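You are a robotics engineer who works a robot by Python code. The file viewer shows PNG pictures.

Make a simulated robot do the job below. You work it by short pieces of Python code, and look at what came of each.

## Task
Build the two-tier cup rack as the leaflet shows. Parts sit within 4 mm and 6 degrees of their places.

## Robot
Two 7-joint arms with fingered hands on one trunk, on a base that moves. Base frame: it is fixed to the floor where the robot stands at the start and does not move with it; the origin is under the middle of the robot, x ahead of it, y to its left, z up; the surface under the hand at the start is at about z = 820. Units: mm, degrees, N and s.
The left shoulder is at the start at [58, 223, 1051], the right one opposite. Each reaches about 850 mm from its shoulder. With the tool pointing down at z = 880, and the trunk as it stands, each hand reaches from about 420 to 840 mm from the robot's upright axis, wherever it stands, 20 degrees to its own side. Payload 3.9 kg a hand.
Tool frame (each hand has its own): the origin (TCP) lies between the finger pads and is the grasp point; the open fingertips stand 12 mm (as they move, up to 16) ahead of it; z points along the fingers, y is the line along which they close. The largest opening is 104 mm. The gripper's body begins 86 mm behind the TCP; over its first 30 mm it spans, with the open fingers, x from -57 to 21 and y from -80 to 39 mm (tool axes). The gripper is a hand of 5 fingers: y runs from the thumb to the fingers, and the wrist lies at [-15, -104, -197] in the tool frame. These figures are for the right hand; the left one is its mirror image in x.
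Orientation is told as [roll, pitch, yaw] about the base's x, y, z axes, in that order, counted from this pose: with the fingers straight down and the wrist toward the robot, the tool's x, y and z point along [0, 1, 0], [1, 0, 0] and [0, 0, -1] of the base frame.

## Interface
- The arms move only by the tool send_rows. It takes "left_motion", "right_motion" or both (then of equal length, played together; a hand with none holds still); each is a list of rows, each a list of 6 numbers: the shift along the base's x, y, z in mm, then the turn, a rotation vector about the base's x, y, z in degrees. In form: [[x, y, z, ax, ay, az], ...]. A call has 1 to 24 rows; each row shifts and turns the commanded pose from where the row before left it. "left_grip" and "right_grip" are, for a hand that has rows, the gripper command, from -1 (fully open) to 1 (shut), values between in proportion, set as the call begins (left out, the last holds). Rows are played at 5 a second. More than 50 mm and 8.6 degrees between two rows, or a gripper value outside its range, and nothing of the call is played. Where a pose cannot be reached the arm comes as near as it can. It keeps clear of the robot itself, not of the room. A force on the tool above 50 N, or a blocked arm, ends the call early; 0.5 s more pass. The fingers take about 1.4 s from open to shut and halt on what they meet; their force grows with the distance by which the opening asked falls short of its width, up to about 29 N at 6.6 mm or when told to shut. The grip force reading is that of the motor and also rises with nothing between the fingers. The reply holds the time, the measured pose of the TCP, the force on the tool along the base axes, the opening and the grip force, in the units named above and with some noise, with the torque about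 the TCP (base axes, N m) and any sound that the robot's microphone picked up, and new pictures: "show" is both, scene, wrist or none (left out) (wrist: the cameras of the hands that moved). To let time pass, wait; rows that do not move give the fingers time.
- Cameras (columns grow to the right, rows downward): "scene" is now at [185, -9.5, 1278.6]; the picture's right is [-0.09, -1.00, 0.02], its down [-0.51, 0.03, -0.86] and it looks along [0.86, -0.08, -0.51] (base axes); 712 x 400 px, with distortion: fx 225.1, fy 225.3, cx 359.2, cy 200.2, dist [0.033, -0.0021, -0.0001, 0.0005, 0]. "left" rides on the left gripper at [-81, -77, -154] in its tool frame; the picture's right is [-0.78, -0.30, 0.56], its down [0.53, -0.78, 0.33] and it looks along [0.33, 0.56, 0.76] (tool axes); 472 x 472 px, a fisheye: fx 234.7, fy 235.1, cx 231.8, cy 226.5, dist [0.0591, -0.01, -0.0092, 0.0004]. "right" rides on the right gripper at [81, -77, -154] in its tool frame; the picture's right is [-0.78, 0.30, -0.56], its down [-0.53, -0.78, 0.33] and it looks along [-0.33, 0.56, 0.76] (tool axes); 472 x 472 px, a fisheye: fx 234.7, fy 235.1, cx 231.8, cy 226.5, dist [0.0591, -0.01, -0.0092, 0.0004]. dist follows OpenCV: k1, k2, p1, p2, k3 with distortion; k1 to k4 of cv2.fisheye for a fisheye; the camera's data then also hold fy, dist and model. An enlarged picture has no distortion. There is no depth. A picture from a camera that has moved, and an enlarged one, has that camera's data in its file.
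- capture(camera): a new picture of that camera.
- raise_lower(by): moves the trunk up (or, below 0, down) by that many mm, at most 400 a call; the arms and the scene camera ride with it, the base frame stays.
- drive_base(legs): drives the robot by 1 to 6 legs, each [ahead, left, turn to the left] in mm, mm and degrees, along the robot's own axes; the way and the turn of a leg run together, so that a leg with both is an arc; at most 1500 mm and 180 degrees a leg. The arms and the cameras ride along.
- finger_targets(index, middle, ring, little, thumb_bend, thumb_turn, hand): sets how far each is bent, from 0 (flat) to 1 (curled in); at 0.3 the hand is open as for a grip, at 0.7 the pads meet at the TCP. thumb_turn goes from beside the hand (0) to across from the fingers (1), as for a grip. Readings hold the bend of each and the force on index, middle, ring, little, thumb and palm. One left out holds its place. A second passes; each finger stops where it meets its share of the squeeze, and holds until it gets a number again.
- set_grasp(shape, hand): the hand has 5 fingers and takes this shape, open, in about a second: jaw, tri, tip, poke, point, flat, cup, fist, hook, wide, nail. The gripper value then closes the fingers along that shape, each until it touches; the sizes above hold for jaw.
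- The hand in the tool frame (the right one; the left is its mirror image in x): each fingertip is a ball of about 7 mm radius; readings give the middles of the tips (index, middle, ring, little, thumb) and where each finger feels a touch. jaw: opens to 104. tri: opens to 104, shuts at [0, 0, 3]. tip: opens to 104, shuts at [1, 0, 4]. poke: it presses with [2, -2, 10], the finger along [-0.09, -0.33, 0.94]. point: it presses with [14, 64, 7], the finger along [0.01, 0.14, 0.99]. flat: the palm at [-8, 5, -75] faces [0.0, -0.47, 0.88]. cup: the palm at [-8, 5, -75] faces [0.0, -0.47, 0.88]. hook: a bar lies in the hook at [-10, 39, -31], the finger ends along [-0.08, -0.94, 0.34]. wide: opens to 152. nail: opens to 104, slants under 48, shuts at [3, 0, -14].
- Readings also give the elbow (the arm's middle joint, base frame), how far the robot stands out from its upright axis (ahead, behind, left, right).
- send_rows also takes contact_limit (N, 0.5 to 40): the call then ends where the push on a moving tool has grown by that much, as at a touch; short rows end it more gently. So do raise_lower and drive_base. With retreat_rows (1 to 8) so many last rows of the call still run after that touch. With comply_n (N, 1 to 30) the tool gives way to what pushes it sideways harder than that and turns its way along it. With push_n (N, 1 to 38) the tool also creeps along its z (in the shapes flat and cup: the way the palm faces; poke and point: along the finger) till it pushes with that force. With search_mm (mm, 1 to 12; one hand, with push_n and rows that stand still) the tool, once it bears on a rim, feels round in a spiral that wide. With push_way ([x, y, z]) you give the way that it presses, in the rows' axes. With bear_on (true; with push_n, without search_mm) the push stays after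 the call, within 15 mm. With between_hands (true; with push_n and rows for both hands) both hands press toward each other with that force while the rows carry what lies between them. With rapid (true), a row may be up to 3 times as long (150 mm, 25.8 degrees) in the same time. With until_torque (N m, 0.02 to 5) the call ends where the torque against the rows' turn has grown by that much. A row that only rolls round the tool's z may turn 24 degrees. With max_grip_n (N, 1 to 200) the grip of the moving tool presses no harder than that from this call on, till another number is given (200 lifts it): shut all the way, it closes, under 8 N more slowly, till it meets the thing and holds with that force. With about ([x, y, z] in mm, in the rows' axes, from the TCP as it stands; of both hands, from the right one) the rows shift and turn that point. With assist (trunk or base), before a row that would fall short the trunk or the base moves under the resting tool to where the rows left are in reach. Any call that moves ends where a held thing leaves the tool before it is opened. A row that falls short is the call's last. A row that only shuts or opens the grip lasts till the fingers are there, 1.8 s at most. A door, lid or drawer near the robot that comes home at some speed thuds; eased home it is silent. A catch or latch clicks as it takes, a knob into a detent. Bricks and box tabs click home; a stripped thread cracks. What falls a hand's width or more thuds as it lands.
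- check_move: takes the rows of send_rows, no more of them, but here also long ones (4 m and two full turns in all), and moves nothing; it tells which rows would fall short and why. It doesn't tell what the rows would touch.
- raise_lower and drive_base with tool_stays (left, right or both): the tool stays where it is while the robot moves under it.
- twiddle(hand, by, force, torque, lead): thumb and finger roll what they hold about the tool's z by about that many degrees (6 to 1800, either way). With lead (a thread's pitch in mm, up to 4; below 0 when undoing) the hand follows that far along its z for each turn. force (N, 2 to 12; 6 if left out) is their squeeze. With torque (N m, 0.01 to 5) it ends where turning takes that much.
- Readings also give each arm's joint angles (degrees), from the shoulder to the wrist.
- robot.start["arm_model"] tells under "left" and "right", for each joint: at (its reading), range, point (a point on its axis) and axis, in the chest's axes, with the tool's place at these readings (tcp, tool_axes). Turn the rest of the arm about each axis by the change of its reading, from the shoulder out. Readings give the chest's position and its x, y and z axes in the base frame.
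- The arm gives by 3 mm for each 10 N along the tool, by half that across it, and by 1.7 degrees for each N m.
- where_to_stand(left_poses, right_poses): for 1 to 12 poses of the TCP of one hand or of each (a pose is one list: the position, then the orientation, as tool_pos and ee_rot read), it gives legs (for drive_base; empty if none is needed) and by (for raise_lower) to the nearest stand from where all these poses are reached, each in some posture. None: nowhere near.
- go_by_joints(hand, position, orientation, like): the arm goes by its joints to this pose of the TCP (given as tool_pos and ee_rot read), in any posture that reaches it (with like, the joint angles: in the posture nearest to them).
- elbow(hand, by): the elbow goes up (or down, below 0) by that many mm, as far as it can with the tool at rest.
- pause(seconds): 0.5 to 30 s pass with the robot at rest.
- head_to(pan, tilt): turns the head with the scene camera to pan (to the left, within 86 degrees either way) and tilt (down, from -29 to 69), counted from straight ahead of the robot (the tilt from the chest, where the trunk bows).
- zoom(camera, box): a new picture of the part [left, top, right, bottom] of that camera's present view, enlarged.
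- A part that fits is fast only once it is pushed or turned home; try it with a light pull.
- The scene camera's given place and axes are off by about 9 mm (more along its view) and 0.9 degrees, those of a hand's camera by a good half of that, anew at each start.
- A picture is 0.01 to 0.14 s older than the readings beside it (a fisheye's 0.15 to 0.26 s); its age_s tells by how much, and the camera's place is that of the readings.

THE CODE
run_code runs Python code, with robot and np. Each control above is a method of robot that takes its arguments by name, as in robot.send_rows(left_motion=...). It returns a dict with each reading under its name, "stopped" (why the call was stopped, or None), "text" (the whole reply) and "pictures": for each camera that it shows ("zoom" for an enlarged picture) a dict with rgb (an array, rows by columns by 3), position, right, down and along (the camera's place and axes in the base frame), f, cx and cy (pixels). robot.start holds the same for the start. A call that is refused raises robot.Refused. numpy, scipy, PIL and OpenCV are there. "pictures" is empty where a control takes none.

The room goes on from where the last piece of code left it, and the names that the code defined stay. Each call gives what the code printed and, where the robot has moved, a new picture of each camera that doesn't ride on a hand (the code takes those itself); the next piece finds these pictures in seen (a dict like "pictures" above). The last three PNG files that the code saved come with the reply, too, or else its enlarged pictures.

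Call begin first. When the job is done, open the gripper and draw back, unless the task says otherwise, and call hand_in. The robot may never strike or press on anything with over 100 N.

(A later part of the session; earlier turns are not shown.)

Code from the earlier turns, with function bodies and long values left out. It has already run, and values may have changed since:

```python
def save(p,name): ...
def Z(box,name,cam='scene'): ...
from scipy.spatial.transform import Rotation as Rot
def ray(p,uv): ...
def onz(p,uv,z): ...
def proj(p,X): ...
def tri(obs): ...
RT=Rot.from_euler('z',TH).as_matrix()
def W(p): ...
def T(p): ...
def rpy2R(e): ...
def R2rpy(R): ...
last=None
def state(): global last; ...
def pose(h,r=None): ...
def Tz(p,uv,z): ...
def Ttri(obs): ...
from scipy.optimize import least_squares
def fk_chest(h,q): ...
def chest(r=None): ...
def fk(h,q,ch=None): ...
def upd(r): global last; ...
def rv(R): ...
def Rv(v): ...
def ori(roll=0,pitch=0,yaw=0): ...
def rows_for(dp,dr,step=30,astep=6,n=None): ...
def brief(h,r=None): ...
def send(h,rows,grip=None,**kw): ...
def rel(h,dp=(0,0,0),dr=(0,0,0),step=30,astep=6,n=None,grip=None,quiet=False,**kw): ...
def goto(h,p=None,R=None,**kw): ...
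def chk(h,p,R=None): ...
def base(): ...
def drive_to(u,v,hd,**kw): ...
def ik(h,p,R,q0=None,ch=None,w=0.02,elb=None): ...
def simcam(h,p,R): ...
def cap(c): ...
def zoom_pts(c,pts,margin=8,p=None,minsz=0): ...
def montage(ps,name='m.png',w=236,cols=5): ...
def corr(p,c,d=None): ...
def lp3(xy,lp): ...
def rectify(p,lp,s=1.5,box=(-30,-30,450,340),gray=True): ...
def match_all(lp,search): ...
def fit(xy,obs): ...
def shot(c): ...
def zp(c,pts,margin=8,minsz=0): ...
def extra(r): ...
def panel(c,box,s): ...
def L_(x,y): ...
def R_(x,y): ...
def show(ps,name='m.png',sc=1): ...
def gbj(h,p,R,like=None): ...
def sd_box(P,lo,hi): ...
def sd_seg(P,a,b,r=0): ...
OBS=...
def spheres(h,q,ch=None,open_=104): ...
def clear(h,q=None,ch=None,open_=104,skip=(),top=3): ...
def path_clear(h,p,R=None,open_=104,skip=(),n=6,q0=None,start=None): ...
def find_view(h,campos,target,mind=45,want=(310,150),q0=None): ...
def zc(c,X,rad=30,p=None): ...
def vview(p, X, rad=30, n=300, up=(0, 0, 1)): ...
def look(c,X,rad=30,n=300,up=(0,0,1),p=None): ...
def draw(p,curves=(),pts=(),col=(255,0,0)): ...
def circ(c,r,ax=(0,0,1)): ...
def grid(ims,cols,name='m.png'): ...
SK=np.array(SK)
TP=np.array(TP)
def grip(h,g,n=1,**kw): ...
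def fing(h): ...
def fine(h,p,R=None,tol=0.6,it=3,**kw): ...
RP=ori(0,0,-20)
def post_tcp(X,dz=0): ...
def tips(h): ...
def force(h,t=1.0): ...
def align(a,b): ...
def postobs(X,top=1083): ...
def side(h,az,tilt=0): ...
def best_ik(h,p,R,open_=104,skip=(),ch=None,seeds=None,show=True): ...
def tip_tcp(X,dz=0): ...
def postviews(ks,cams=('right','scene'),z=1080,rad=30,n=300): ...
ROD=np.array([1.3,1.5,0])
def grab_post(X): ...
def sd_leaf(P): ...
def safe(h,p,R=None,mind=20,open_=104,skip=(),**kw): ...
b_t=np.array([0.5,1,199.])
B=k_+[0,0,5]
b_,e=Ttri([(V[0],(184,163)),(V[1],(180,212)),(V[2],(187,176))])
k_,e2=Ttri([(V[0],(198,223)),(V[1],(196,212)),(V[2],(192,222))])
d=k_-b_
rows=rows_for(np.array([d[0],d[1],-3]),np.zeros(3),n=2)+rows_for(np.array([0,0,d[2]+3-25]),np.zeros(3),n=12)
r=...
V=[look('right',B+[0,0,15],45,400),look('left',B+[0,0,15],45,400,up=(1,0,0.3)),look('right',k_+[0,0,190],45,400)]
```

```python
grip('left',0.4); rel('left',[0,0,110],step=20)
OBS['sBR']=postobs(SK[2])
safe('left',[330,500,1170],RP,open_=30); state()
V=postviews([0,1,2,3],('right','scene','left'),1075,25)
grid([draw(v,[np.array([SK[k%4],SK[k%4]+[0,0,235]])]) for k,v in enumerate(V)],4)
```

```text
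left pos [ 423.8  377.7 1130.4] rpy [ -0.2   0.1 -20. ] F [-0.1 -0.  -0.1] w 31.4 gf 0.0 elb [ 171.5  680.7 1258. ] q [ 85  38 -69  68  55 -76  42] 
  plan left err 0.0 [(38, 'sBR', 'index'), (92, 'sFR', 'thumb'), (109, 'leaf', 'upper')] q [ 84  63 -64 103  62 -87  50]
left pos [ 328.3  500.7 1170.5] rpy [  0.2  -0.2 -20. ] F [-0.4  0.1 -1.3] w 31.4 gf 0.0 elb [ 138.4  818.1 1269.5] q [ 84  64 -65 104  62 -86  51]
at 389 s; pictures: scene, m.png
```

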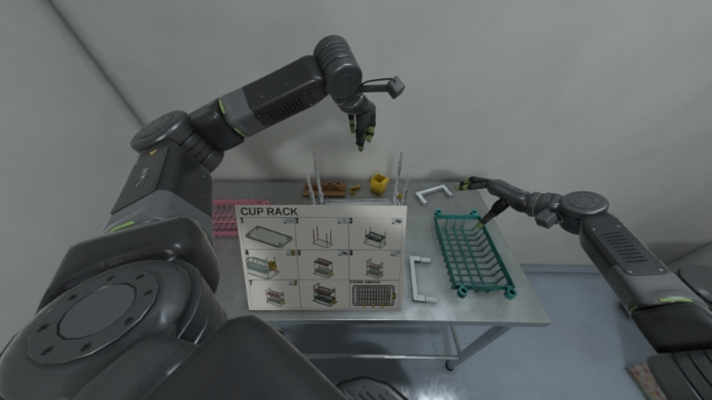

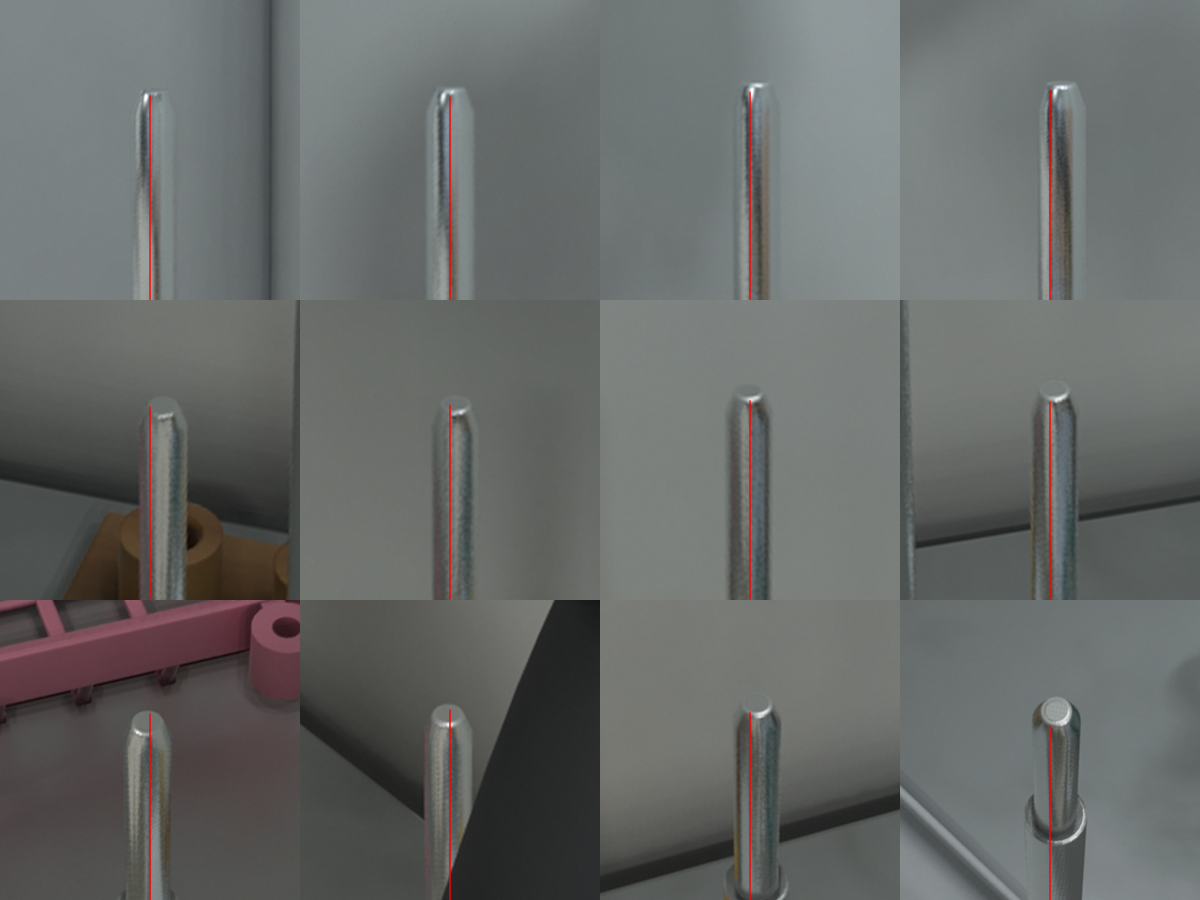

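```python
ur=[(155,92),(150,88),(158,84),(162,84)]; us=[(163,105),(155,103),(149,91),(155,88)]; ul=[(147,120),(147,113),(158,104),(156,110)]
PTOP=np.array([Ttri([(V[k],ur[k]),(V[4+k],us[k]),(V[8+k],ul[k])])[0] for k in range(4)]); print(PTOP)
def push_post(k,nm):
    X=PTOP[k]
    safe('left',np.array([X[0],X[1],1125])-RP@ROD,RP,open_=30,mind=15,quiet=True)
    path_clear('left',np.array([X[0],X[1],1015])-RP@ROD,RP,30,(nm,))
    fine('left',np.array([X[0],X[1],1032])-RP@ROD,RP,tol=1.0,it=2,step=8,contact_limit=3)
    grip('left',0.93,max_grip_n=5); upd(robot.pause(seconds=1.5)); fing('left')
    for i in range(4):
        r=rel('left',[0,0,-2.5],step=2.5)
        if 'snap' in r['text']: break
    grip('left',0.4); rel('left',[0,0,105],step=20)
push_post(1,'sBL'); push_post(0,'sFL')
```

```text
[[ 290.7  658.1 1085. ]
 [ 414.2  661.4 1085.2]
 [ 420.9  377.6 1085.9]
 [ 296.9  374.6 1086.4]]
  plan left err 0.0 [(31, 'sBL', 'mid'), (84, 'sFL', 'thumb'), (127, 'leaf', 'upper')] q [ 76  80 -66  89  72 -67  25]
  plan left err 0.0 [(57, 'sFL', 'flange'), (90, 'leaf', 'fore'), (143, 'wall', 'knuck')] q [ 63  80 -69  89  68 -51  30]
left pos [ 412.5  661.  1031.5] rpy [  0.2   0.4 -19.9] F [0.5 0.1 0.1] w 31.4 gf 0.0 elb [  83.9  901.1 1248. ] q [ 64  80 -67  90  69 -54  29] 
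left jaw w 6.3 gf 3.5 tips [[-5.6, 11.0, 3.4], [10.7, 8.7, 4.0], [27.2, 5.4, -0.5], [41.4, 6.6, -11.7], [-0.2, -9.9, 2.7]] ff [1.8, 1.5, 0.1, 0.0, 2.3, 0.1] [('left_touch', [[-1.3, 7.1, 4.0], [6.6, 4.6, 4.6], None, None, [-0.1, -3.6, 3.5]])]
left pos [ 412.3  660.9 1030.1] rpy [  0.2   0.3 -20.1] F [-1.2 -0.3  2.3] w 6.5 gf 3.9 elb [  83.9  901.1 1248. ] q [ 64  80 -67  90  69 -54  29] 
  >> heard: snap
left pos [ 413.8  661.5 1029.9] rpy [  0.1   0.2 -19.9] F [ 0.8 -0.6  3.7] w 5.8 gf 5.0 elb [  82.9  899.9 1243. ] q [ 64  80 -67  89  68 -54  29] 
left pos [ 413.4  661.  1131.2] rpy [  0.2   0.4 -19.8] F [-0.5  0.3  0.1] w 30.1 gf 0.1 elb [  92.3  897.1 1258.5] q [ 73  79 -59  89  72 -71  24] 
  plan left err 0.0 [(27, 'sFL', 'thumb'), (31, 'sBL', 'mid'), (83, 'leaf', 'thumb')] q [ 70  95 -61 119  72 -69  42]
  plan left err 0.0 [(45, 'leaf', 'flange'), (75, 'sBL', 'knuck'), (154, 'tray', 'index')] q [ 59  95 -72 118  57 -51  53]
left pos [ 289.   657.3 1030.5] rpy [ -0.1   0.  -20. ] F [ 0.2 -0.6 -0.1] w 30.1 gf 0.0 elb [  25.1  953.9 1284.1] q [ 59  96 -69 119  59 -53  51] 
left jaw w 5.7 gf 5.1 tips [[-6.3, 10.6, 4.1], [10.2, 10.2, 3.9], [27.7, 4.9, 0.0], [42.9, 7.3, -12.3], [-0.7, -9.2, 3.8]] ff [2.5, 2.5, 0.0, 0.0, 3.8, 0.1] [('left_touch', [[-1.9, 6.9, 4.7], [6.6, 7.1, 3.3], None, None, [1.1, -2.6, 2.3]])]
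  >> heard: snap
left pos [ 289.1  657.8 1030.1] rpy [ -0.   -0.1 -20. ] F [-0.9  0.6  2.6] w 5.9 gf 5.5 elb [  24.2  951.5 1282.1] q [ 59  96 -69 119  59 -53  51] 
left pos [ 289.9  656.2 1133.9] rpy [ -0.1   0.  -20. ] F [0.3 0.1 0.1] w 31.9 gf 0.2 elb [  21.2  950.8 1288.7] q [ 66  96 -56 119  73 -70  42]
at 417 s; pictures: scene
```

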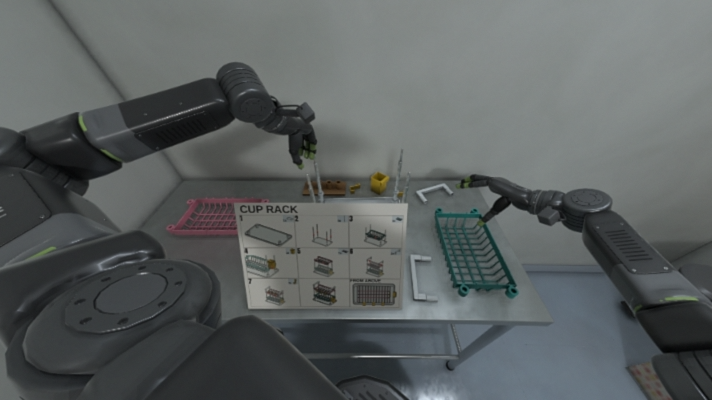

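```python
safe('left',[250,560,1230],RP,open_=30,mind=15)
safe('right',[130,60,1100],ori(0,-10,0))
safe('left',[170,420,1200],ori(0,0,-20),open_=30); state()
G0=np.array([[42,228,888],[330,228,888],[330,100,888],[46,105,888.]])
V=[look(c,X,30,300,up=(1,0,0.5)) for c in ('right','scene','left') for X in G0]
grid(V,4)
```

```text
plan left err 0.0 [(54, 'sFL', 'ring'), (91, 'leaf', 'thumb'), (106, 'sBL', 'ring')] q [  82   72  -49  119   72 -101   52]
left pos [ 251.3  560.  1227. ] rpy [  0.   0. -20.] F [-0.   0.1  0.5] w 31.9 gf 0.1 elb [ 110.8  869.1 1271.3] q [  83   73  -50  120   72 -100   53] 
  plan right err 0.0 [(105, 'green', 'thumb'), (159, 'sFR', 'index'), (170, 'table', 'thumb')] q [ 85  40 -82  87  74 -48  16]
right pos [ 130.8   57.9 1100.4] rpy [ 0.2 -9.9  0. ] F [ 0.1  0.3 -0.3] w 104.0 gf 0.0 elb [-308.4    0.2 1269.1] q [ 88  40 -86  87  76 -46  16] 
  plan left err 0.0 [(102, 'leaf', 'index'), (145, 'sFR', 'index'), (159, 'sFL', 'ring')] q [  85   47  -59  123   62 -111   77]
left pos [ 168.3  417.4 1200.9] rpy [  0.   0. -20.] F [-0.1 -0.  -0.2] w 31.9 gf 0.2 elb [ 164.6  745.2 1306.5] q [  97   49  -72  123   69 -104   81]
at 424 s; pictures: scene, m.png
```

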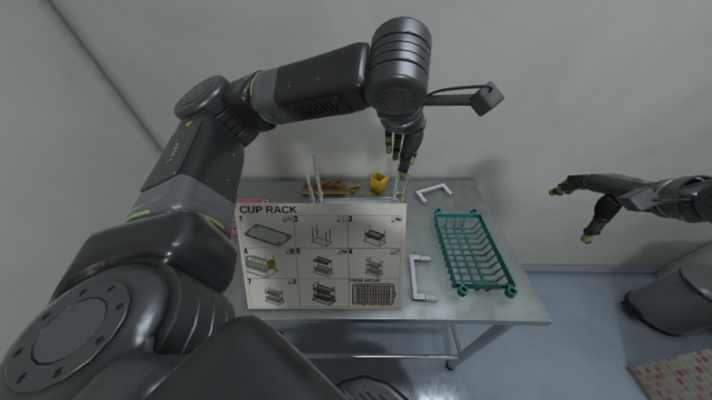

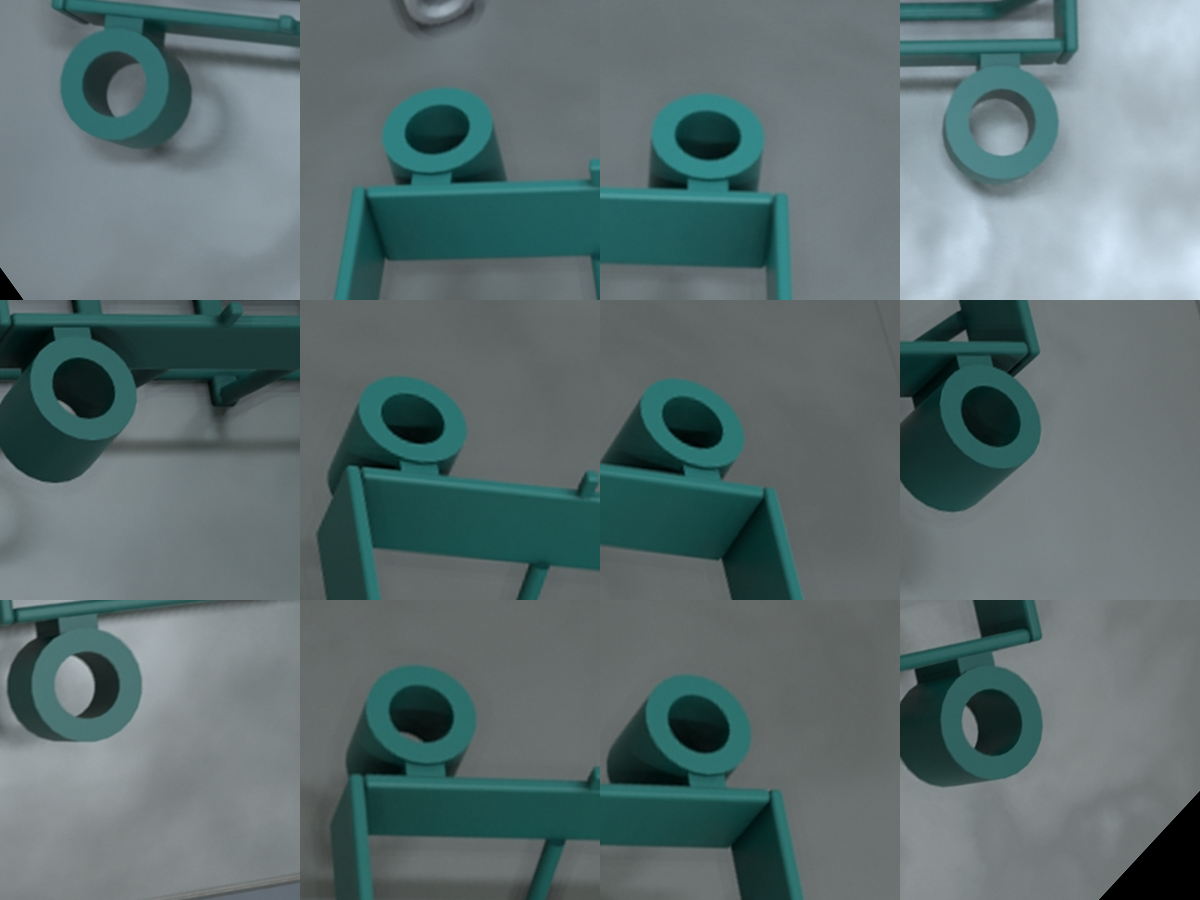

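```python
ur=[(114,84),(138,130),(108,134),(101,124)]; us=[(83,88),(112,119),(92,123),(90,115)]; ul=[(86,84),(120,111),(98,124),(92,123)]
GR=[]
for k in range(4):
    X,e=Ttri([(V[k],ur[k]),(V[4+k],us[k]),(V[8+k],ul[k])]); GR.append(X); print(X,e)
GR=np.array(GR); print(np.linalg.norm(GR-np.roll(GR,1,0),axis=1))
def rect_fit(Rg):
    c=Rg.mean(0); a=(Rg[1]+Rg[2]-Rg[0]-Rg[3]); b=(Rg[0]+Rg[1]-Rg[2]-Rg[3]); a/=np.linalg.norm(a); b-=a*(a@b); b/=np.linalg.norm(b); return c,np.c_[a,b,np.cross(a,b)]
gc,gR=rect_fit(GR); print(gc,rv(gR))
def rimc(c,R,z=0,L=127,Wd=76): return c+np.array([[L,Wd,z],[L,-Wd,z],[-L,-Wd,z],[-L,Wd,z],[L,Wd,z]])@R.T
cv=[rimc(gc,gR),rimc(gc,gR,-20)]
grid([draw(look(c,gc-[0,0,25],170,700),cv) for c in ('scene','left')],2)
```

```text
[ 56.2 238.2 884.8] [1.5, 0.9, 0.6]
[341.5 232.2 882.6] [1.0, 0.7, 0.6]
[338.9 107.9 882.9] [0.4, 0.9, 0.6]
[ 53.4 115.  886. ] [1.9, 1.4, 0.5]
[123.2 285.4 124.3 285.6]
[197.5 173.3 884.1] [-0.3  0.5 -1.3]
at 424 s; pictures: m.png
```

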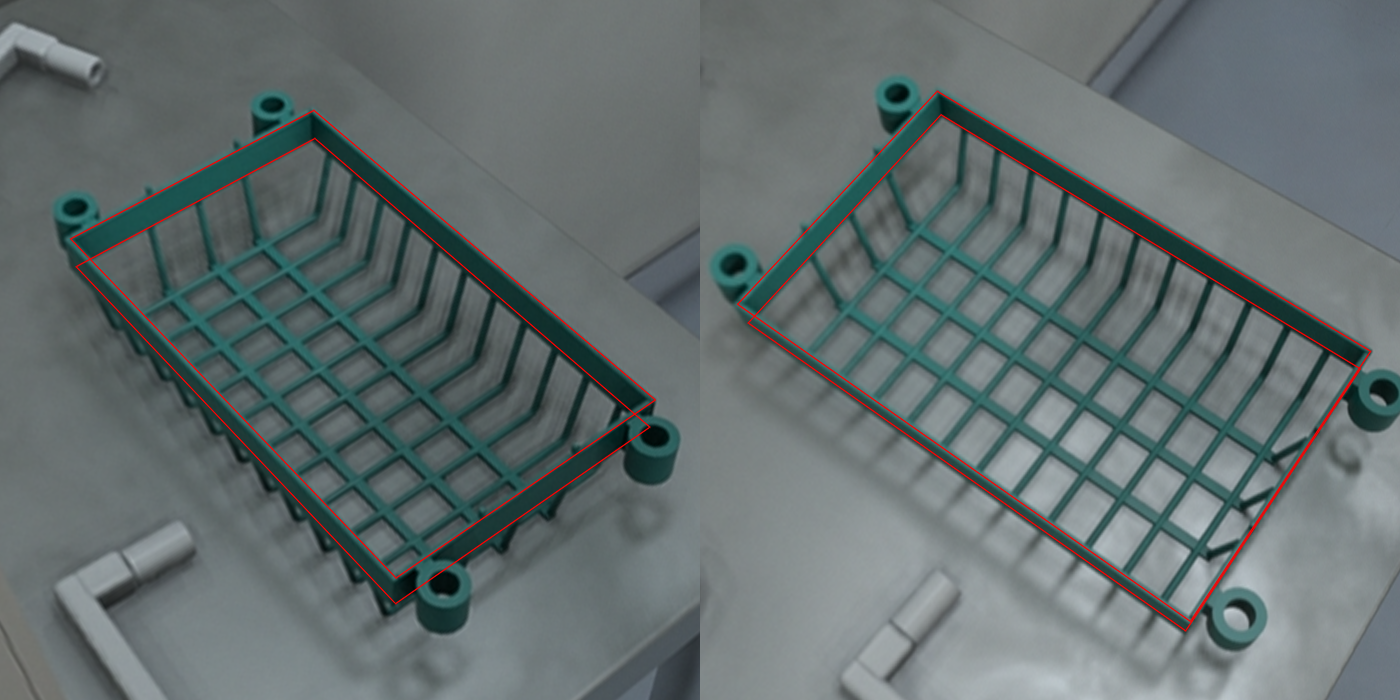

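```python
def ch_at(u,v,hd,z=None):
    c,Rc=chest(); b=base(); Rz=Rv([0,0,hd-b[2]]); 
    cc=np.array([u,v,0])+Rz@(c-np.array([b[0],b[1],0]))
    if z: cc[2]=z
    return cc,Rz@Rc
SEEDS=[[80,60,-70,95,65,-60,20],[90,70,-90,100,60,-60,0]]
for b in [(-285,400,35),(-285,330,35),(-285,450,25),(-285,380,50)]:
    ch=ch_at(*b); print(b)
    for nm,p,R,sk in (('pick',[199,249,877],ori(0,0,89),('green',)),('high',[430,520,1165],ori(0,0,1),('green',)),('low',[430,520,912],ori(0,0,1),('green',))):
        o=best_ik('right',p,R,20,sk,ch,SEEDS,False); print('  ',nm,o[:1])
```

```text
(-285, 400, 35)
   pick [([(47, 'table', 'ring'), (87, 'tray', 'ring')], [57, 90, -95, 103, 126, -31, -73], [48.0, -31.0, 1259.0])]
   high [([(126, 'sBR', 'ring'), (141, 'wall', 'knuck')], [92, 34, -75, 63, 52, -86, 58], [175.0, 252.0, 1285.0])]
   low [([(15, 'sFR', 'fore'), (35, 'leaf', 'fore')], [71, 32, -85, 56, 43, -61, 72], [162.0, 258.0, 1180.0])]
(-285, 330, 35)
   pick [([(47, 'table', 'index'), (87, 'tray', 'ring')], [49, 82, -82, 105, 107, -30, -51], [73.0, -75.0, 1230.0])]
   high [([(126, 'sBR', 'ring'), (141, 'wall', 'knuck')], [94, 21, -77, 46, 51, -83, 57], [159.0, 259.0, 1297.0])]
   low [([(22, 'sFR', 'fore'), (28, 'leaf', 'fore')], [74, 17, -88, 37, 47, -58, 68], [143.0, 273.0, 1183.0])]
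(-285, 450, 25)
   pick [([(47, 'table', 'ring'), (87, 'tray', 'ring')], [44, 81, -75, 95, 122, -43, -76], [-1.0, -10.0, 1225.0])]
   high [([(126, 'sBR', 'ring'), (141, 'wall', 'knuck')], [93, 26, -75, 57, 54, -82, 53], [143.0, 273.0, 1289.0])]
   low [([(21, 'leaf', 'fore'), (25, 'sFR', 'fore')], [72, 23, -85, 50, 45, -57, 65], [130.0, 282.0, 1178.0])]
(-285, 380, 50)
   pick [([(47, 'table', 'index'), (87, 'tray', 'ring')], [105, 119, -136, 110, 108, -39, -64], [23.0, -45.0, 1218.0])]
   high [([(126, 'sBR', 'ring'), (141, 'wall', 'knuck')], [89, 56, -71, 78, 51, -93, 64], [215.0, 236.0, 1273.0])]
   low [([(10, 'sFR', 'fore'), (39, 'cup', 'ring')], [68, 54, -85, 73, 43, -65, 83], [206.0, 238.0, 1194.0])]
at 424 s; pictures: none, as the robot has not moved
```

```python
safe('right',[0,0,1230],ori(0,0,-25))
safe('left',[170,480,1240],ori(0,0,-30),open_=30)
print(last['stands out'])
drive_to(-330,360,30); drive_to(-288,350,30,contact_limit=15)
brief('left'); brief('right'); upd(robot.head_to(pan=-25,tilt=45)); print(last['trunk travel left (down, up)'])
```

```text
plan right err 0.0 [(219, 'green', 'thumb'), (283, 'table', 'thumb'), (331, 'leaf', 'cam')] q [106  53 -83  97  81 -78  36]
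right pos [  -1.3    1.6 1231.2] rpy [ -0.2  -0.3 -25.3] F [-0.1 -0.4  0.7] w 104.0 gf 0.0 elb [-385.9   -8.7 1329.1] q [106  53 -83  98  80 -78  37] 
  plan left err 0.0 [(109, 'leaf', 'index'), (153, 'sFR', 'index'), (211, 'sFL', 'upper')] q [ 100   62  -65  126   79 -100   64]
left pos [ 169.9  482.4 1239.6] rpy [ -0.1  -0.1 -30. ] F [-0.4 -0.2 -1. ] w 31.9 gf 0.0 elb [ 137.6  820.3 1311.5] q [ 100   63  -66  126   79 -100   64] 
[602.0, 305.0, 579.0, 544.0]
base [-330.   365.4   29.2] None
base [-284.7  352.4   30.2] None
left pos [ -70.3  761.3 1239.6] rpy [ 0.1  0.  35. ] F [0.  0.4 0.3] w 31.9 gf 0.0 elb [-389.1  874.4 1311.6] q [ 100   63  -66  126   79 -100   64] 
right pos [ 292.7  399.6 1229.4] rpy [-0.3 -0.3 39.7] F [ 0.2 -0.2  0. ] w 104.0 gf 0.1 elb [ 136.    46.2 1332.7] q [106  53 -83  98  80 -78  37] 
[-386.0, 5.0]
at 435 s; pictures: scene
```

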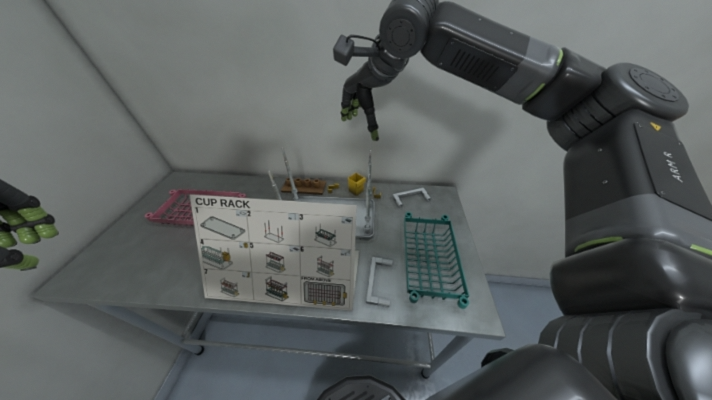

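```python
upd(robot.set_grasp(shape='tri',hand='right')); grip('right',0.2,max_grip_n=200)
RG=ori(0,0,88.7); gm=gc+gR@np.array([0,74.7,0]); gm[2]=884
safe('right',[200,240,1150],ori(0,0,70),open_=40)
safe('right',gm+[0,0,45],RG,open_=40); state(); fing('right')
V=[look(c,X,25,300,up=(1,0,0.5)) for c in ('scene','right') for X in GR]
grid([draw(v,[circ(GR[k%4],6.5)]) for k,v in enumerate(V)],4)
```

```text
plan right err 0.0 [(100, 'sFR', 'mid'), (120, 'leaf', 'index'), (153, 'sBR', 'ring')] q [ 98  90 -83 120 103 -66 -10]
right pos [ 197.5  240.1 1151.9] rpy [-0.2 -0.3 70.1] F [ 0.2 -0.7 -0.4] w 40.8 gf 0.1 elb [  16.1 -113.8 1279.1] q [ 94  90 -79 121 103 -66  -9] 
  plan right err 0.0 [(34, 'green', 'thumb'), (97, 'sFR', 'knuck'), (99, 'table', 'ring')] q [ 72  81 -98 108 108 -38 -48]
right pos [201.2 248.6 926.4] rpy [ 0.3  0.3 88.7] F [-0.6  0.3 -0.5] w 40.8 gf 0.1 elb [  54.1  -81.9 1249.2] q [ 71  81 -97 107 108 -37 -49] 
right tri w 40.8 gf 0.0 tips [[9.2, 27.9, 4.3], [-9.1, 27.4, 3.5], [-24.7, -6.8, -54.8], [-35.7, -8.2, -61.8], [-0.4, -27.1, 3.0]] ff [0.0, 0.0, 0.0, 0.1, 0.1, 0.1] []
at 442 s; pictures: scene, m.png
```

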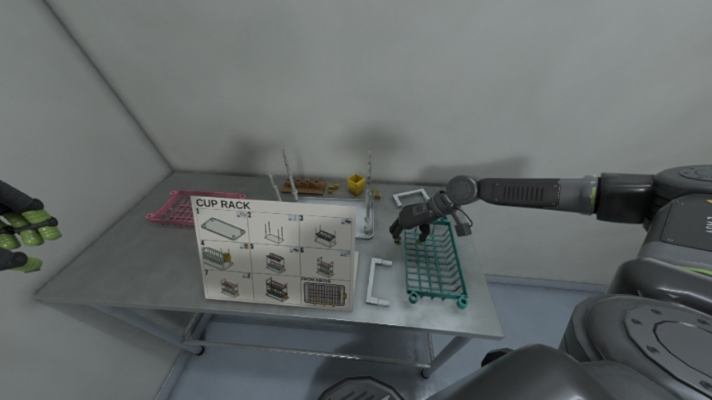

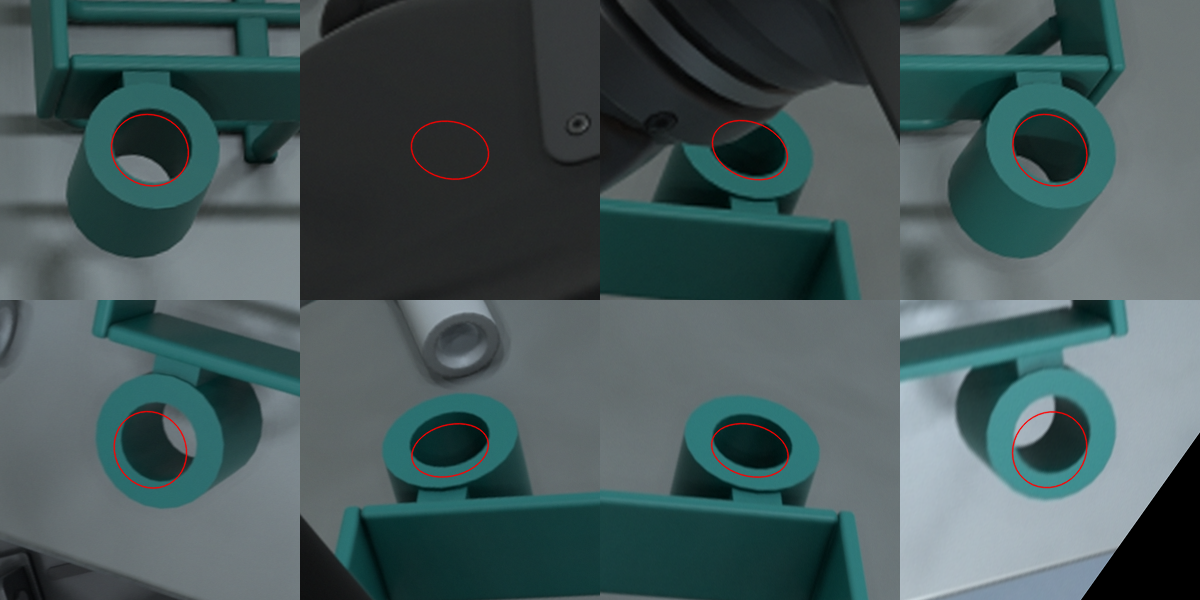

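```python
f0=force('right',3); m0=np.array(last['right_moment'])@RT
fine('right',gm+[1,0,-7],RG,tol=1.0,it=2,step=8,contact_limit=4)
grip('right',1,max_grip_n=200); state(); fing('right'); brief('right')
rel('right',[0,0,25],step=5); f1=force('right',3); fing('right'); print(f0,f1,m0,np.array(last['right_moment'])@RT, last['right_moment'])
V=[look(c,X+[0,0,15],40,300,up=(1,0,0.5)) for c in ('scene','right') for X in GR]
grid(V,4)
```

```text
right pos [199.2 246.9 876.2] rpy [ 0.2 -0.2 88.8] F [-0.3 -0.5  0.6] w 40.8 gf 0.1 elb [  62.3  -70.3 1233.9] q [ 64  77 -98 102 112 -31 -56] 
right tri w 0.3 gf 29.2 tips [[7.5, 5.7, 4.8], [-6.9, 7.2, 3.4], [-25.3, -7.2, -61.9], [-36.2, -7.3, -67.3], [1.0, -4.8, 2.1]] ff [12.0, 14.1, 0.0, 0.1, 26.1, 0.0] [('right_touch', [[7.8, 2.5, 4.3], [-7.2, 1.6, 3.3], None, None, [0.9, -0.7, 1.5]])]
right pos [199.4 247.1 876.1] rpy [ 0.2 -0.3 88.7] F [-0.3  0.2  0.5] w 0.3 gf 29.2 elb [  62.3  -70.3 1233.9] q [ 64  77 -98 102 112 -31 -56] 
right pos [200.4 247.1 900.8] rpy [ 0.1  0.  88.6] F [-0.2 -0.9 -2.2] w 0.4 gf 29.1 elb [  59.5  -74.6 1240.2] q [ 67  79 -97 105 109 -34 -52] 
right tri w 0.4 gf 29.4 tips [[7.5, 5.7, 4.8], [-7.5, 5.3, 4.0], [-25.5, -4.1, -65.0], [-37.0, -5.0, -71.3], [0.6, -6.3, 1.5]] ff [12.7, 13.5, 0.0, 0.0, 26.3, 0.0] [('right_touch', [[8.2, 1.8, 3.6], [-6.6, 1.4, 4.5], None, None, [0.9, -0.8, 2.0]])]
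[-0.1  0.3 -0.5] [ 0.6  0.6 -1.4] [0. 0. 0.] [0.1 0.  0. ] [0.1, -0.04, 0.0]
at 456 s; pictures: scene, m.png
```

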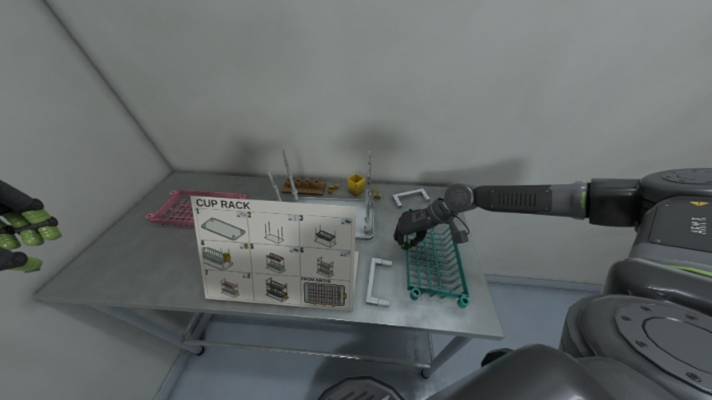

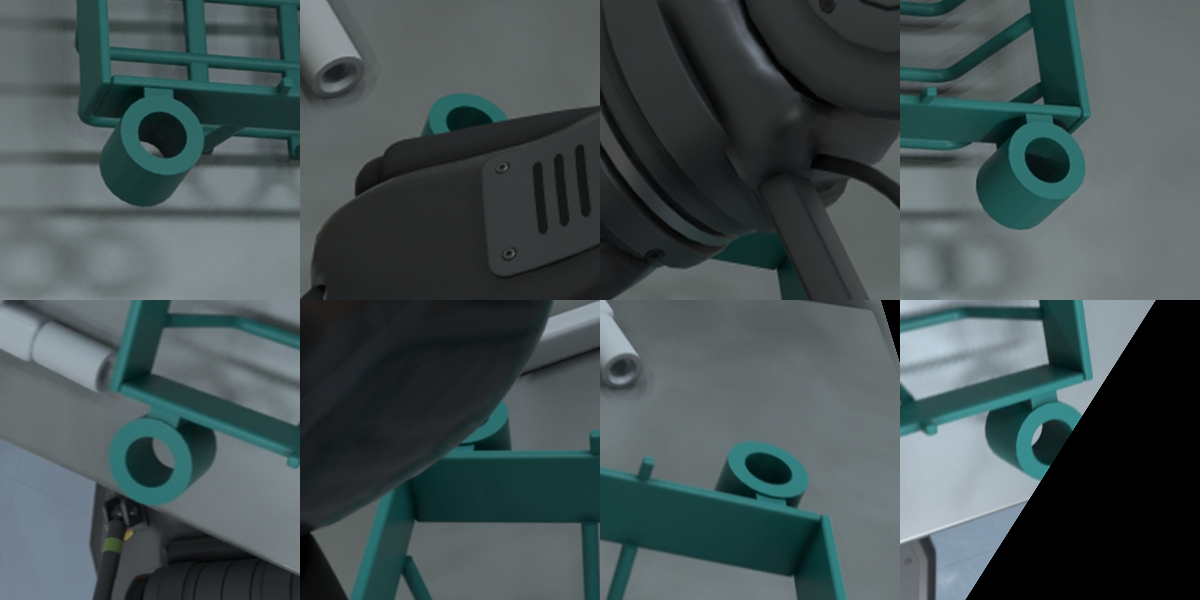

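```python
RING=np.array([[-142.1,62.2,0],[142.1,62.2,0],[142.1,-62.2,0],[-142.1,-62.2,0]])
def fit_rigid(obs,c0,R0_,verbose=True):
    def f(x):
        R=Rv(x[3:])@R0_; r=[]
        for v,m,uv in obs:
            X=W(c0+x[:3]+R@np.array(m,float)); r.append((proj(v,X)[0]-uv)/v['f']*np.linalg.norm(X-v['position']))
        return np.r_[np.concatenate(r),x*0.002]
    s=least_squares(f,np.zeros(6)); c=c0+s.x[:3]; R=Rv(s.x[3:])@R0_
    if verbose: print('fit',c,'rpy',Rot.from_matrix(R).as_euler('xyz',degrees=True),'res',s.fun[:-6])
    return c,R
c,R=fit_rigid([(V[0],RING[0],(163,133)),(V[1],RING[1],(167,121)),(V[3],RING[3],(147,160)),(V[4],RING[0],(150,160)),(V[6],RING[2],(167,167)),(V[7],RING[3],(152,142))],gc+[0,0,15],gR)
p,Rt=pose('right'); print(c+RING@R.T, Rt.T@(c-p))
```

```text
fit [197.1 169.7 901. ] rpy [ 6.5 -0.2 -1.6] res [ 0.3  0.7  1.7  0.8  1.2  0.3 -1.3 -0.8 -1.3 -0.7 -0.6 -0.7]
[[ 56.8 235.5 907.5]
 [340.8 227.4 908.6]
 [337.4 103.9 894.5]
 [ 53.3 111.9 893.4]] [  1.4 -77.5  -0.2]
at 456 s; pictures: none, as the robot has not moved
```

```python
def hold(h,c,R):
    p,Rt=pose(h); return Rt.T@(c-p),Rt.T@R
def tool_for(H,c,R):
    Rt=R@H[1].T; return np.array(c,float)-Rt@H[0],Rt
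def held(h,H):
    p,Rt=pose(h); return p+Rt@H[0],Rt@H[1]
HG=hold('right',c,R)
RC=PTOP.mean(0); a=PTOP[0]+PTOP[1]-PTOP[2]-PTOP[3]; RYAW=np.degrees(np.arctan2(a[1],a[0]))-90; print(RC,RYAW)
safe('right',*tool_for(HG,[197,165,950],Rv([0,0,-1.5])),open_=3,skip=('green',),step=10,astep=2)
OBS.pop('green')
safe('right',*tool_for(HG,[197,150,1185],Rv([0,0,-10])),open_=3,step=20,astep=3); fing('right')
safe('right',*tool_for(HG,[260,300,1185],Rv([0,0,-60])),open_=3,step=20,astep=4)
RB=Rv([0,0,RYAW-90])
safe('right',*tool_for(HG,[RC[0],RC[1],1180],RB),open_=3,step=20,astep=4); state(); fing('right')
c,R=held('right',HG); RP_=c+RING@R.T; print(RP_)
V=[look(cm,X,30,300,up=(1,0,0.5)) for cm in ('scene','right') for X in RP_]
grid([draw(v,[circ(RP_[k%4],6.5)]) for k,v in enumerate(V)],4)
```

```text
[ 355.7  517.9 1085.6] 1.3078172848235567
  plan right err 0.0 [(77, 'table', 'ring'), (104, 'sFR', 'palm'), (108, 'tray', 'ring')] q [ 73  80 -95 109 100 -45 -39]
right pos [199.8 241.7 941.5] rpy [-0.   6.4 88.7] F [ 0.  -0.2 -1. ] w 0.4 gf 28.9 elb [  59.3  -78.6 1254.6] q [ 73  80 -94 110  99 -45 -38] 
  plan right err 0.0 [(106, 'sFR', 'palm'), (118, 'leaf', 'palm'), (149, 'table', 'ring')] q [ 96  83 -76 110 109 -80 -21]
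right pos [ 210.6  227.3 1176.3] rpy [ 0.5  6.2 80.4] F [ 0.4 -0.  -1.3] w 1.2 gf 28.9 elb [  47.6  -90.7 1290.2] q [ 94  84 -74 111 109 -79 -21] 
right tri w 1.2 gf 28.9 tips [[8.4, 6.7, 4.5], [-10.0, 5.7, 2.8], [-25.5, -4.1, -65.0], [-37.0, -5.0, -71.3], [-1.2, -7.1, 1.4]] ff [11.4, 13.3, 0.0, 0.1, 24.9, 0.1] [('right_touch', [[8.0, 2.1, 3.7], [-9.7, 2.0, 4.4], None, None, [-0.3, -1.6, 1.1]])]
  plan right err 0.0 [(87, 'sFR', 'index'), (114, 'sBR', 'mid'), (151, 'leaf', 'index')] q [ 96  58 -80  94  77 -80  36]
right pos [ 328.   335.6 1175.5] rpy [ 0.1  6.7 30.1] F [ 0.1 -0.2 -1.9] w 0.0 gf 29.3 elb [ 132.7   24.3 1298.7] q [ 98  58 -80  94  78 -81  36] 
  plan right err 0.0 [(79, 'sBR', 'ring'), (86, 'sFR', 'thumb'), (132, 'wall', 'palm')] q [ 99   7 -85  21  68 -78  43]
right pos [ 430.5  524.2 1171.6] rpy [0.5 6.6 1.4] F [-0.6  0.8 -1.3] w 0.0 gf 29.0 elb [ 129.6  299.5 1323.6] q [ 98   9 -83  26  65 -79  46] 
right tri w 0.0 gf 29.3 tips [[8.0, 5.4, 4.0], [-8.9, 6.1, 2.7], [-25.5, -4.1, -65.0], [-37.0, -5.0, -71.3], [0.1, -5.5, 2.6]] ff [11.7, 12.7, 0.1, 0.0, 24.4, 0.1] [('right_touch', [[8.8, 2.3, 4.5], [-8.0, 2.2, 5.0], None, None, [-0.2, -2.1, 0.3]])]
[[ 413.9  666.9 1179.9]
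 [ 419.6  382.8 1179.1]
 [ 295.2  380.3 1179.1]
 [ 289.5  664.4 1179.9]]
at 467 s; pictures: scene, m.png
```

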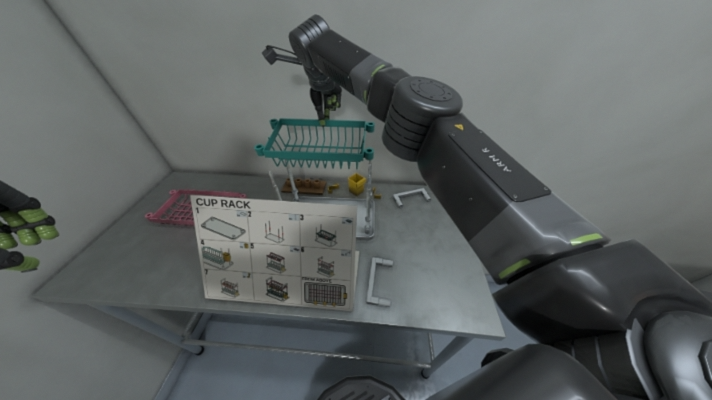

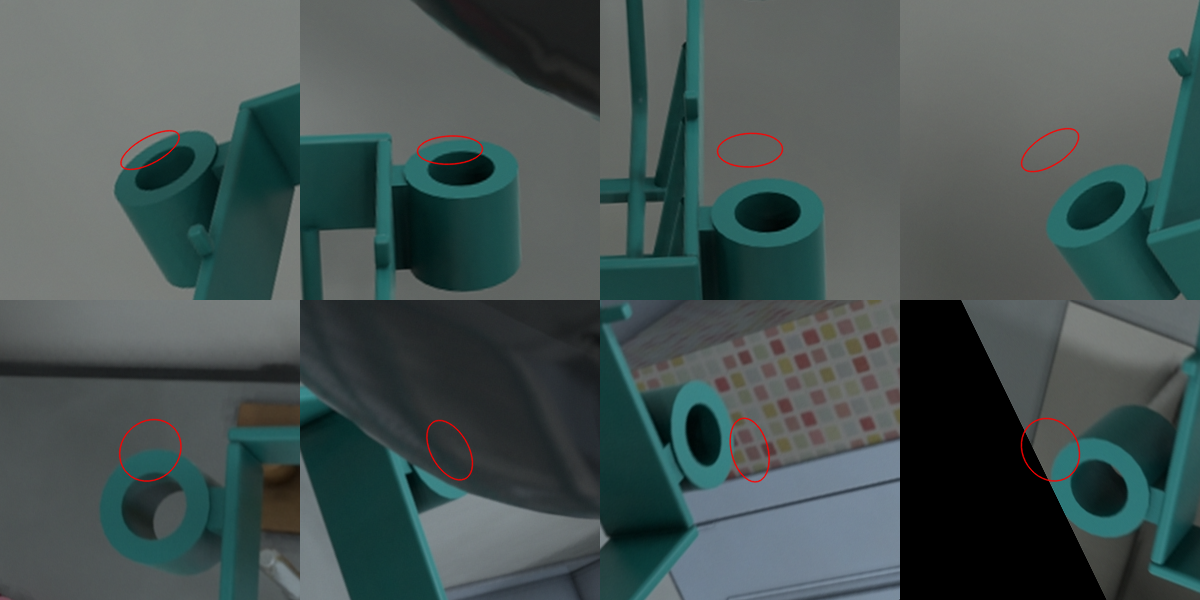

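```python
c,R=fit_rigid([(V[0],RING[0],(166,167)),(V[1],RING[1],(161,169)),(V[2],RING[2],(167,213)),(V[3],RING[3],(197,206)),(V[4],RING[0],(154,207)),(V[6],RING[2],(103,135)),(V[7],RING[3],(199,188))],c,R)
HG=hold('right',c,R); print(HG[0]); p,Rt=tool_for(HG,[RC[0],RC[1],1115],RB); print(p,R2rpy(Rt))
for b in [base(),(-285,420,30),(-285,420,40),(-285,380,40)]:
    ch=ch_at(*b); print(b)
    for z in (1150,1115,1000,920):
        p,Rt=tool_for(HG,[RC[0],RC[1],z],RB); print('  ',z,best_ik('right',p,Rt,3,(),ch,[last['right_joint angles']],False)[:1])
```

```text
fit [ 351.   518.7 1171.3] rpy [  4.6   1.1 -86.6] res [-2.5  1.5  0.3  0.2  4.  -1.  -0.   0.5  0.5 -2.  -0.4  1.4 -1.1 -0.6]
[ -3.4 -80.3   8.3]
[ 436.1  520.4 1107.7] [-0.7 11.1 -0.8]
[-284.7  352.3   30.1]
   1150 []
   1115 []
   1000 []
   920 []
(-285, 420, 30)
   1150 [([(111, 'sBR', 'little'), (123, 'wall', 'palm')], [96, 21, -83, 38, 67, -83, 47], [155.0, 303.0, 1307.0])]
   1115 [([(94, 'sBR', 'little'), (123, 'wall', 'palm')], [93, 22, -84, 41, 66, -80, 50], [157.0, 297.0, 1289.0])]
   1000 [([(69, 'sBL', 'cam'), (80, 'sBR', 'palm')], [82, 21, -86, 39, 63, -69, 53], [155.0, 299.0, 1233.0])]
   920 [([(30, 'sBL', 'cam'), (37, 'sFR', 'fore')], [75, 16, -86, 28, 63, -60, 51], [141.0, 324.0, 1194.0])]
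(-285, 420, 40)
   1150 [([(111, 'sBR', 'little'), (123, 'wall', 'palm')], [96, 41, -84, 58, 66, -87, 56], [194.0, 270.0, 1302.0])]
   1115 [([(94, 'sBR', 'little'), (123, 'wall', 'palm')], [92, 42, -85, 60, 66, -84, 58], [195.0, 265.0, 1286.0])]
   1000 [([(69, 'sBL', 'cam'), (80, 'sBR', 'palm')], [82, 41, -87, 59, 63, -72, 63], [193.0, 266.0, 1237.0])]
   920 [([(27, 'sFR', 'fore'), (30, 'sBL', 'cam')], [74, 38, -88, 52, 61, -64, 64], [186.0, 281.0, 1200.0])]
(-285, 380, 40)
   1150 [([(111, 'sBR', 'little'), (123, 'wall', 'palm')], [96, 33, -84, 49, 66, -86, 55], [189.0, 273.0, 1304.0])]
   1115 [([(94, 'sBR', 'little'), (123, 'wall', 'palm')], [92, 34, -85, 51, 65, -83, 57], [191.0, 268.0, 1288.0])]
   1000 [([(69, 'sBL', 'cam'), (80, 'sBR', 'palm')], [82, 34, -86, 50, 62, -72, 62], [189.0, 269.0, 1235.0])]
   920 [([(27, 'sFR', 'fore'), (30, 'sBL', 'cam')], [75, 30, -87, 42, 61, -63, 62], [178.0, 286.0, 1197.0])]
at 467 s; pictures: none, as the robot has not moved
```

```python
rel('right',[-15,0,8],step=8)
drive_to(-287,420,37,tool_stays='right'); brief('right'); fing('right')
upd(robot.head_to(pan=-25,tilt=35))
safe('right',*tool_for(HG,[RC[0],RC[1],1165],RB),open_=3,step=8,astep=2); state()
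c,R=held('right',HG); RP_=c+RING@R.T; print(RP_)
V=[look(cm,X,30,300,up=(1,0,0.5)) for cm in ('scene','right') for X in RP_]
grid([draw(v,[circ(RP_[k%4],6.5)]) for k,v in enumerate(V)],4)
```

```text
right pos [ 415.8  519.2 1179.3] rpy [0.5 6.5 1.4] F [-1.2 -0.5 -1.3] w 0.9 gf 29.1 elb [ 142.1  272.3 1325. ] q [ 99  14 -83  37  64 -82  52] 
base [-285.8  418.2   36.7] None
right pos [ 415.9  517.1 1179.1] rpy [0.6 6.6 1.1] F [-0.1  0.3 -0.8] w 0.5 gf 29.1 elb [ 180.4  244.4 1313.6] q [ 99  40 -84  65  65 -88  59] 
right tri w 0.5 gf 29.1 tips [[9.4, 5.0, 3.4], [-7.4, 8.1, 2.7], [-25.5, -4.1, -65.0], [-37.0, -5.0, -71.3], [-1.8, -5.5, 2.2]] ff [10.6, 14.6, 0.0, 0.1, 25.4, 0.0] [('right_touch', [[8.0, -0.5, 3.7], [-8.7, 3.7, 5.0], None, None, [-1.1, -2.1, 0.5]])]
  plan right err 0.0 [(121, 'sBR', 'little'), (123, 'wall', 'palm'), (141, 'sBL', 'index')] q [ 97  33 -84  50  67 -87  52]
right pos [ 436.5  520.9 1156.4] rpy [-0.7 10.8 -0.8] F [ 0.4  0.2 -1. ] w 0.6 gf 29.6 elb [ 177.8  282.8 1309.4] q [ 97  34 -83  51  66 -87  53] 
[[ 414.9  661.9 1163.4]
 [ 421.4  377.8 1163.3]
 [ 297.   375.  1162.7]
 [ 290.6  659.1 1162.7]]
at 477 s; pictures: scene, m.png
```

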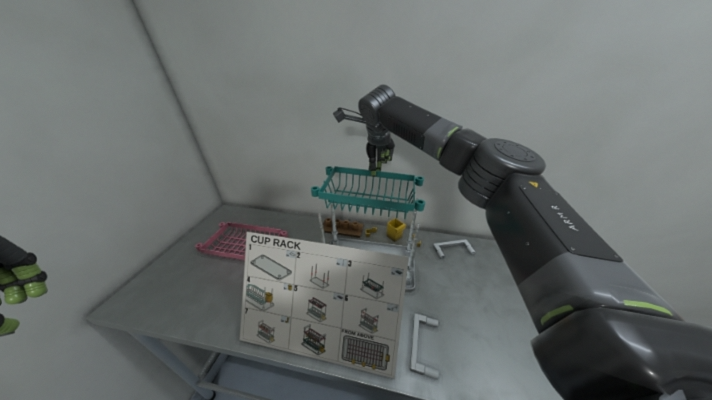

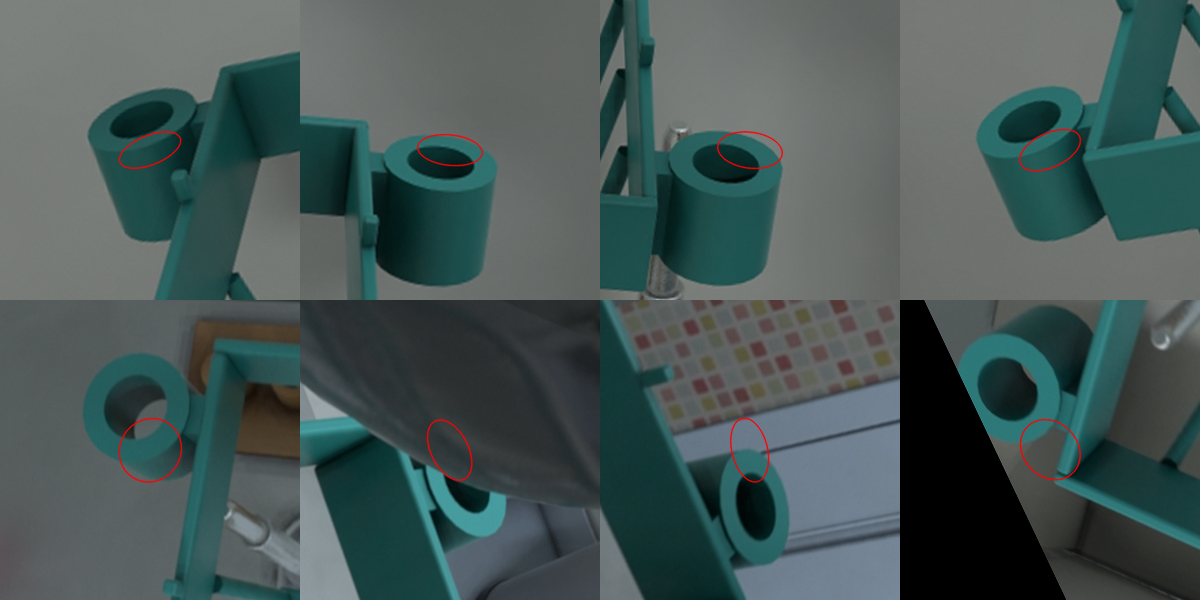

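```python
upd(robot.finger_targets(hand='right',little=1.0)); extra(last); fing('right')
W0=[]
for i in range(4):
    upd(robot.pause(seconds=1.5)); fing('right'); W0.append(look('right',RP_[0],30,300,up=(1,0,0.5)))
grid([draw(v,[circ(RP_[0],6.5)]) for v in W0],4)
```

```text
right fingers w 1.5 gf 27.5 tips [[13.2, 4.3, 3.5], [-12.4, 5.8, 2.8], [-25.1, -3.9, -64.7], [-34.6, -9.1, -67.3], [0.6, -6.8, 2.5]] ff [14.9, 12.6, 0.0, 0.0, 27.3, 0.1] [('right_touch', [[13.6, -0.6, 3.5], [-14.6, 2.1, 6.6], None, None, [1.1, -3.4, 1.8]])]
right fingers w 1.4 gf 27.0 tips [[13.2, 4.3, 3.5], [-12.4, 5.8, 2.8], [-25.1, -3.9, -64.7], [-34.6, -9.1, -67.3], [0.6, -6.8, 2.5]] ff [14.8, 12.4, 0.0, 0.1, 27.3, 0.0] [('right_touch', [[13.6, -0.2, 3.0], [-14.9, 2.3, 6.8], None, None, [1.1, -2.6, 2.5]])]
right fingers w 1.4 gf 27.1 tips [[13.2, 4.3, 3.5], [-12.4, 5.8, 2.8], [-25.1, -3.9, -64.7], [-34.6, -9.1, -67.3], [0.6, -6.8, 2.5]] ff [14.8, 12.5, 0.0, 0.0, 27.2, 0.0] [('right_touch', [[12.9, -0.1, 2.8], [-14.8, 2.1, 7.2], None, None, [1.2, -1.8, 1.6]])]
right fingers w 1.4 gf 27.4 tips [[13.2, 4.3, 3.5], [-12.4, 5.8, 2.8], [-25.1, -3.9, -64.7], [-34.6, -9.1, -67.3], [0.6, -6.8, 2.5]] ff [14.7, 12.4, 0.1, 0.1, 27.3, 0.0] [('right_touch', [[12.8, -0.2, 2.8], [-15.5, 1.5, 7.0], None, None, [0.8, -1.5, 2.1]])]
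right fingers w 1.4 gf 27.3 tips [[13.2, 4.3, 3.5], [-12.4, 5.8, 2.8], [-25.1, -3.9, -64.7], [-34.6, -9.1, -67.3], [0.6, -6.8, 2.5]] ff [14.8, 12.5, 0.0, 0.0, 27.3, 0.0] [('right_touch', [[13.1, 0.1, 3.2], [-15.3, 1.9, 8.0], None, None, [0.4, -2.4, 2.6]])]
at 484 s; pictures: scene, m.png
```

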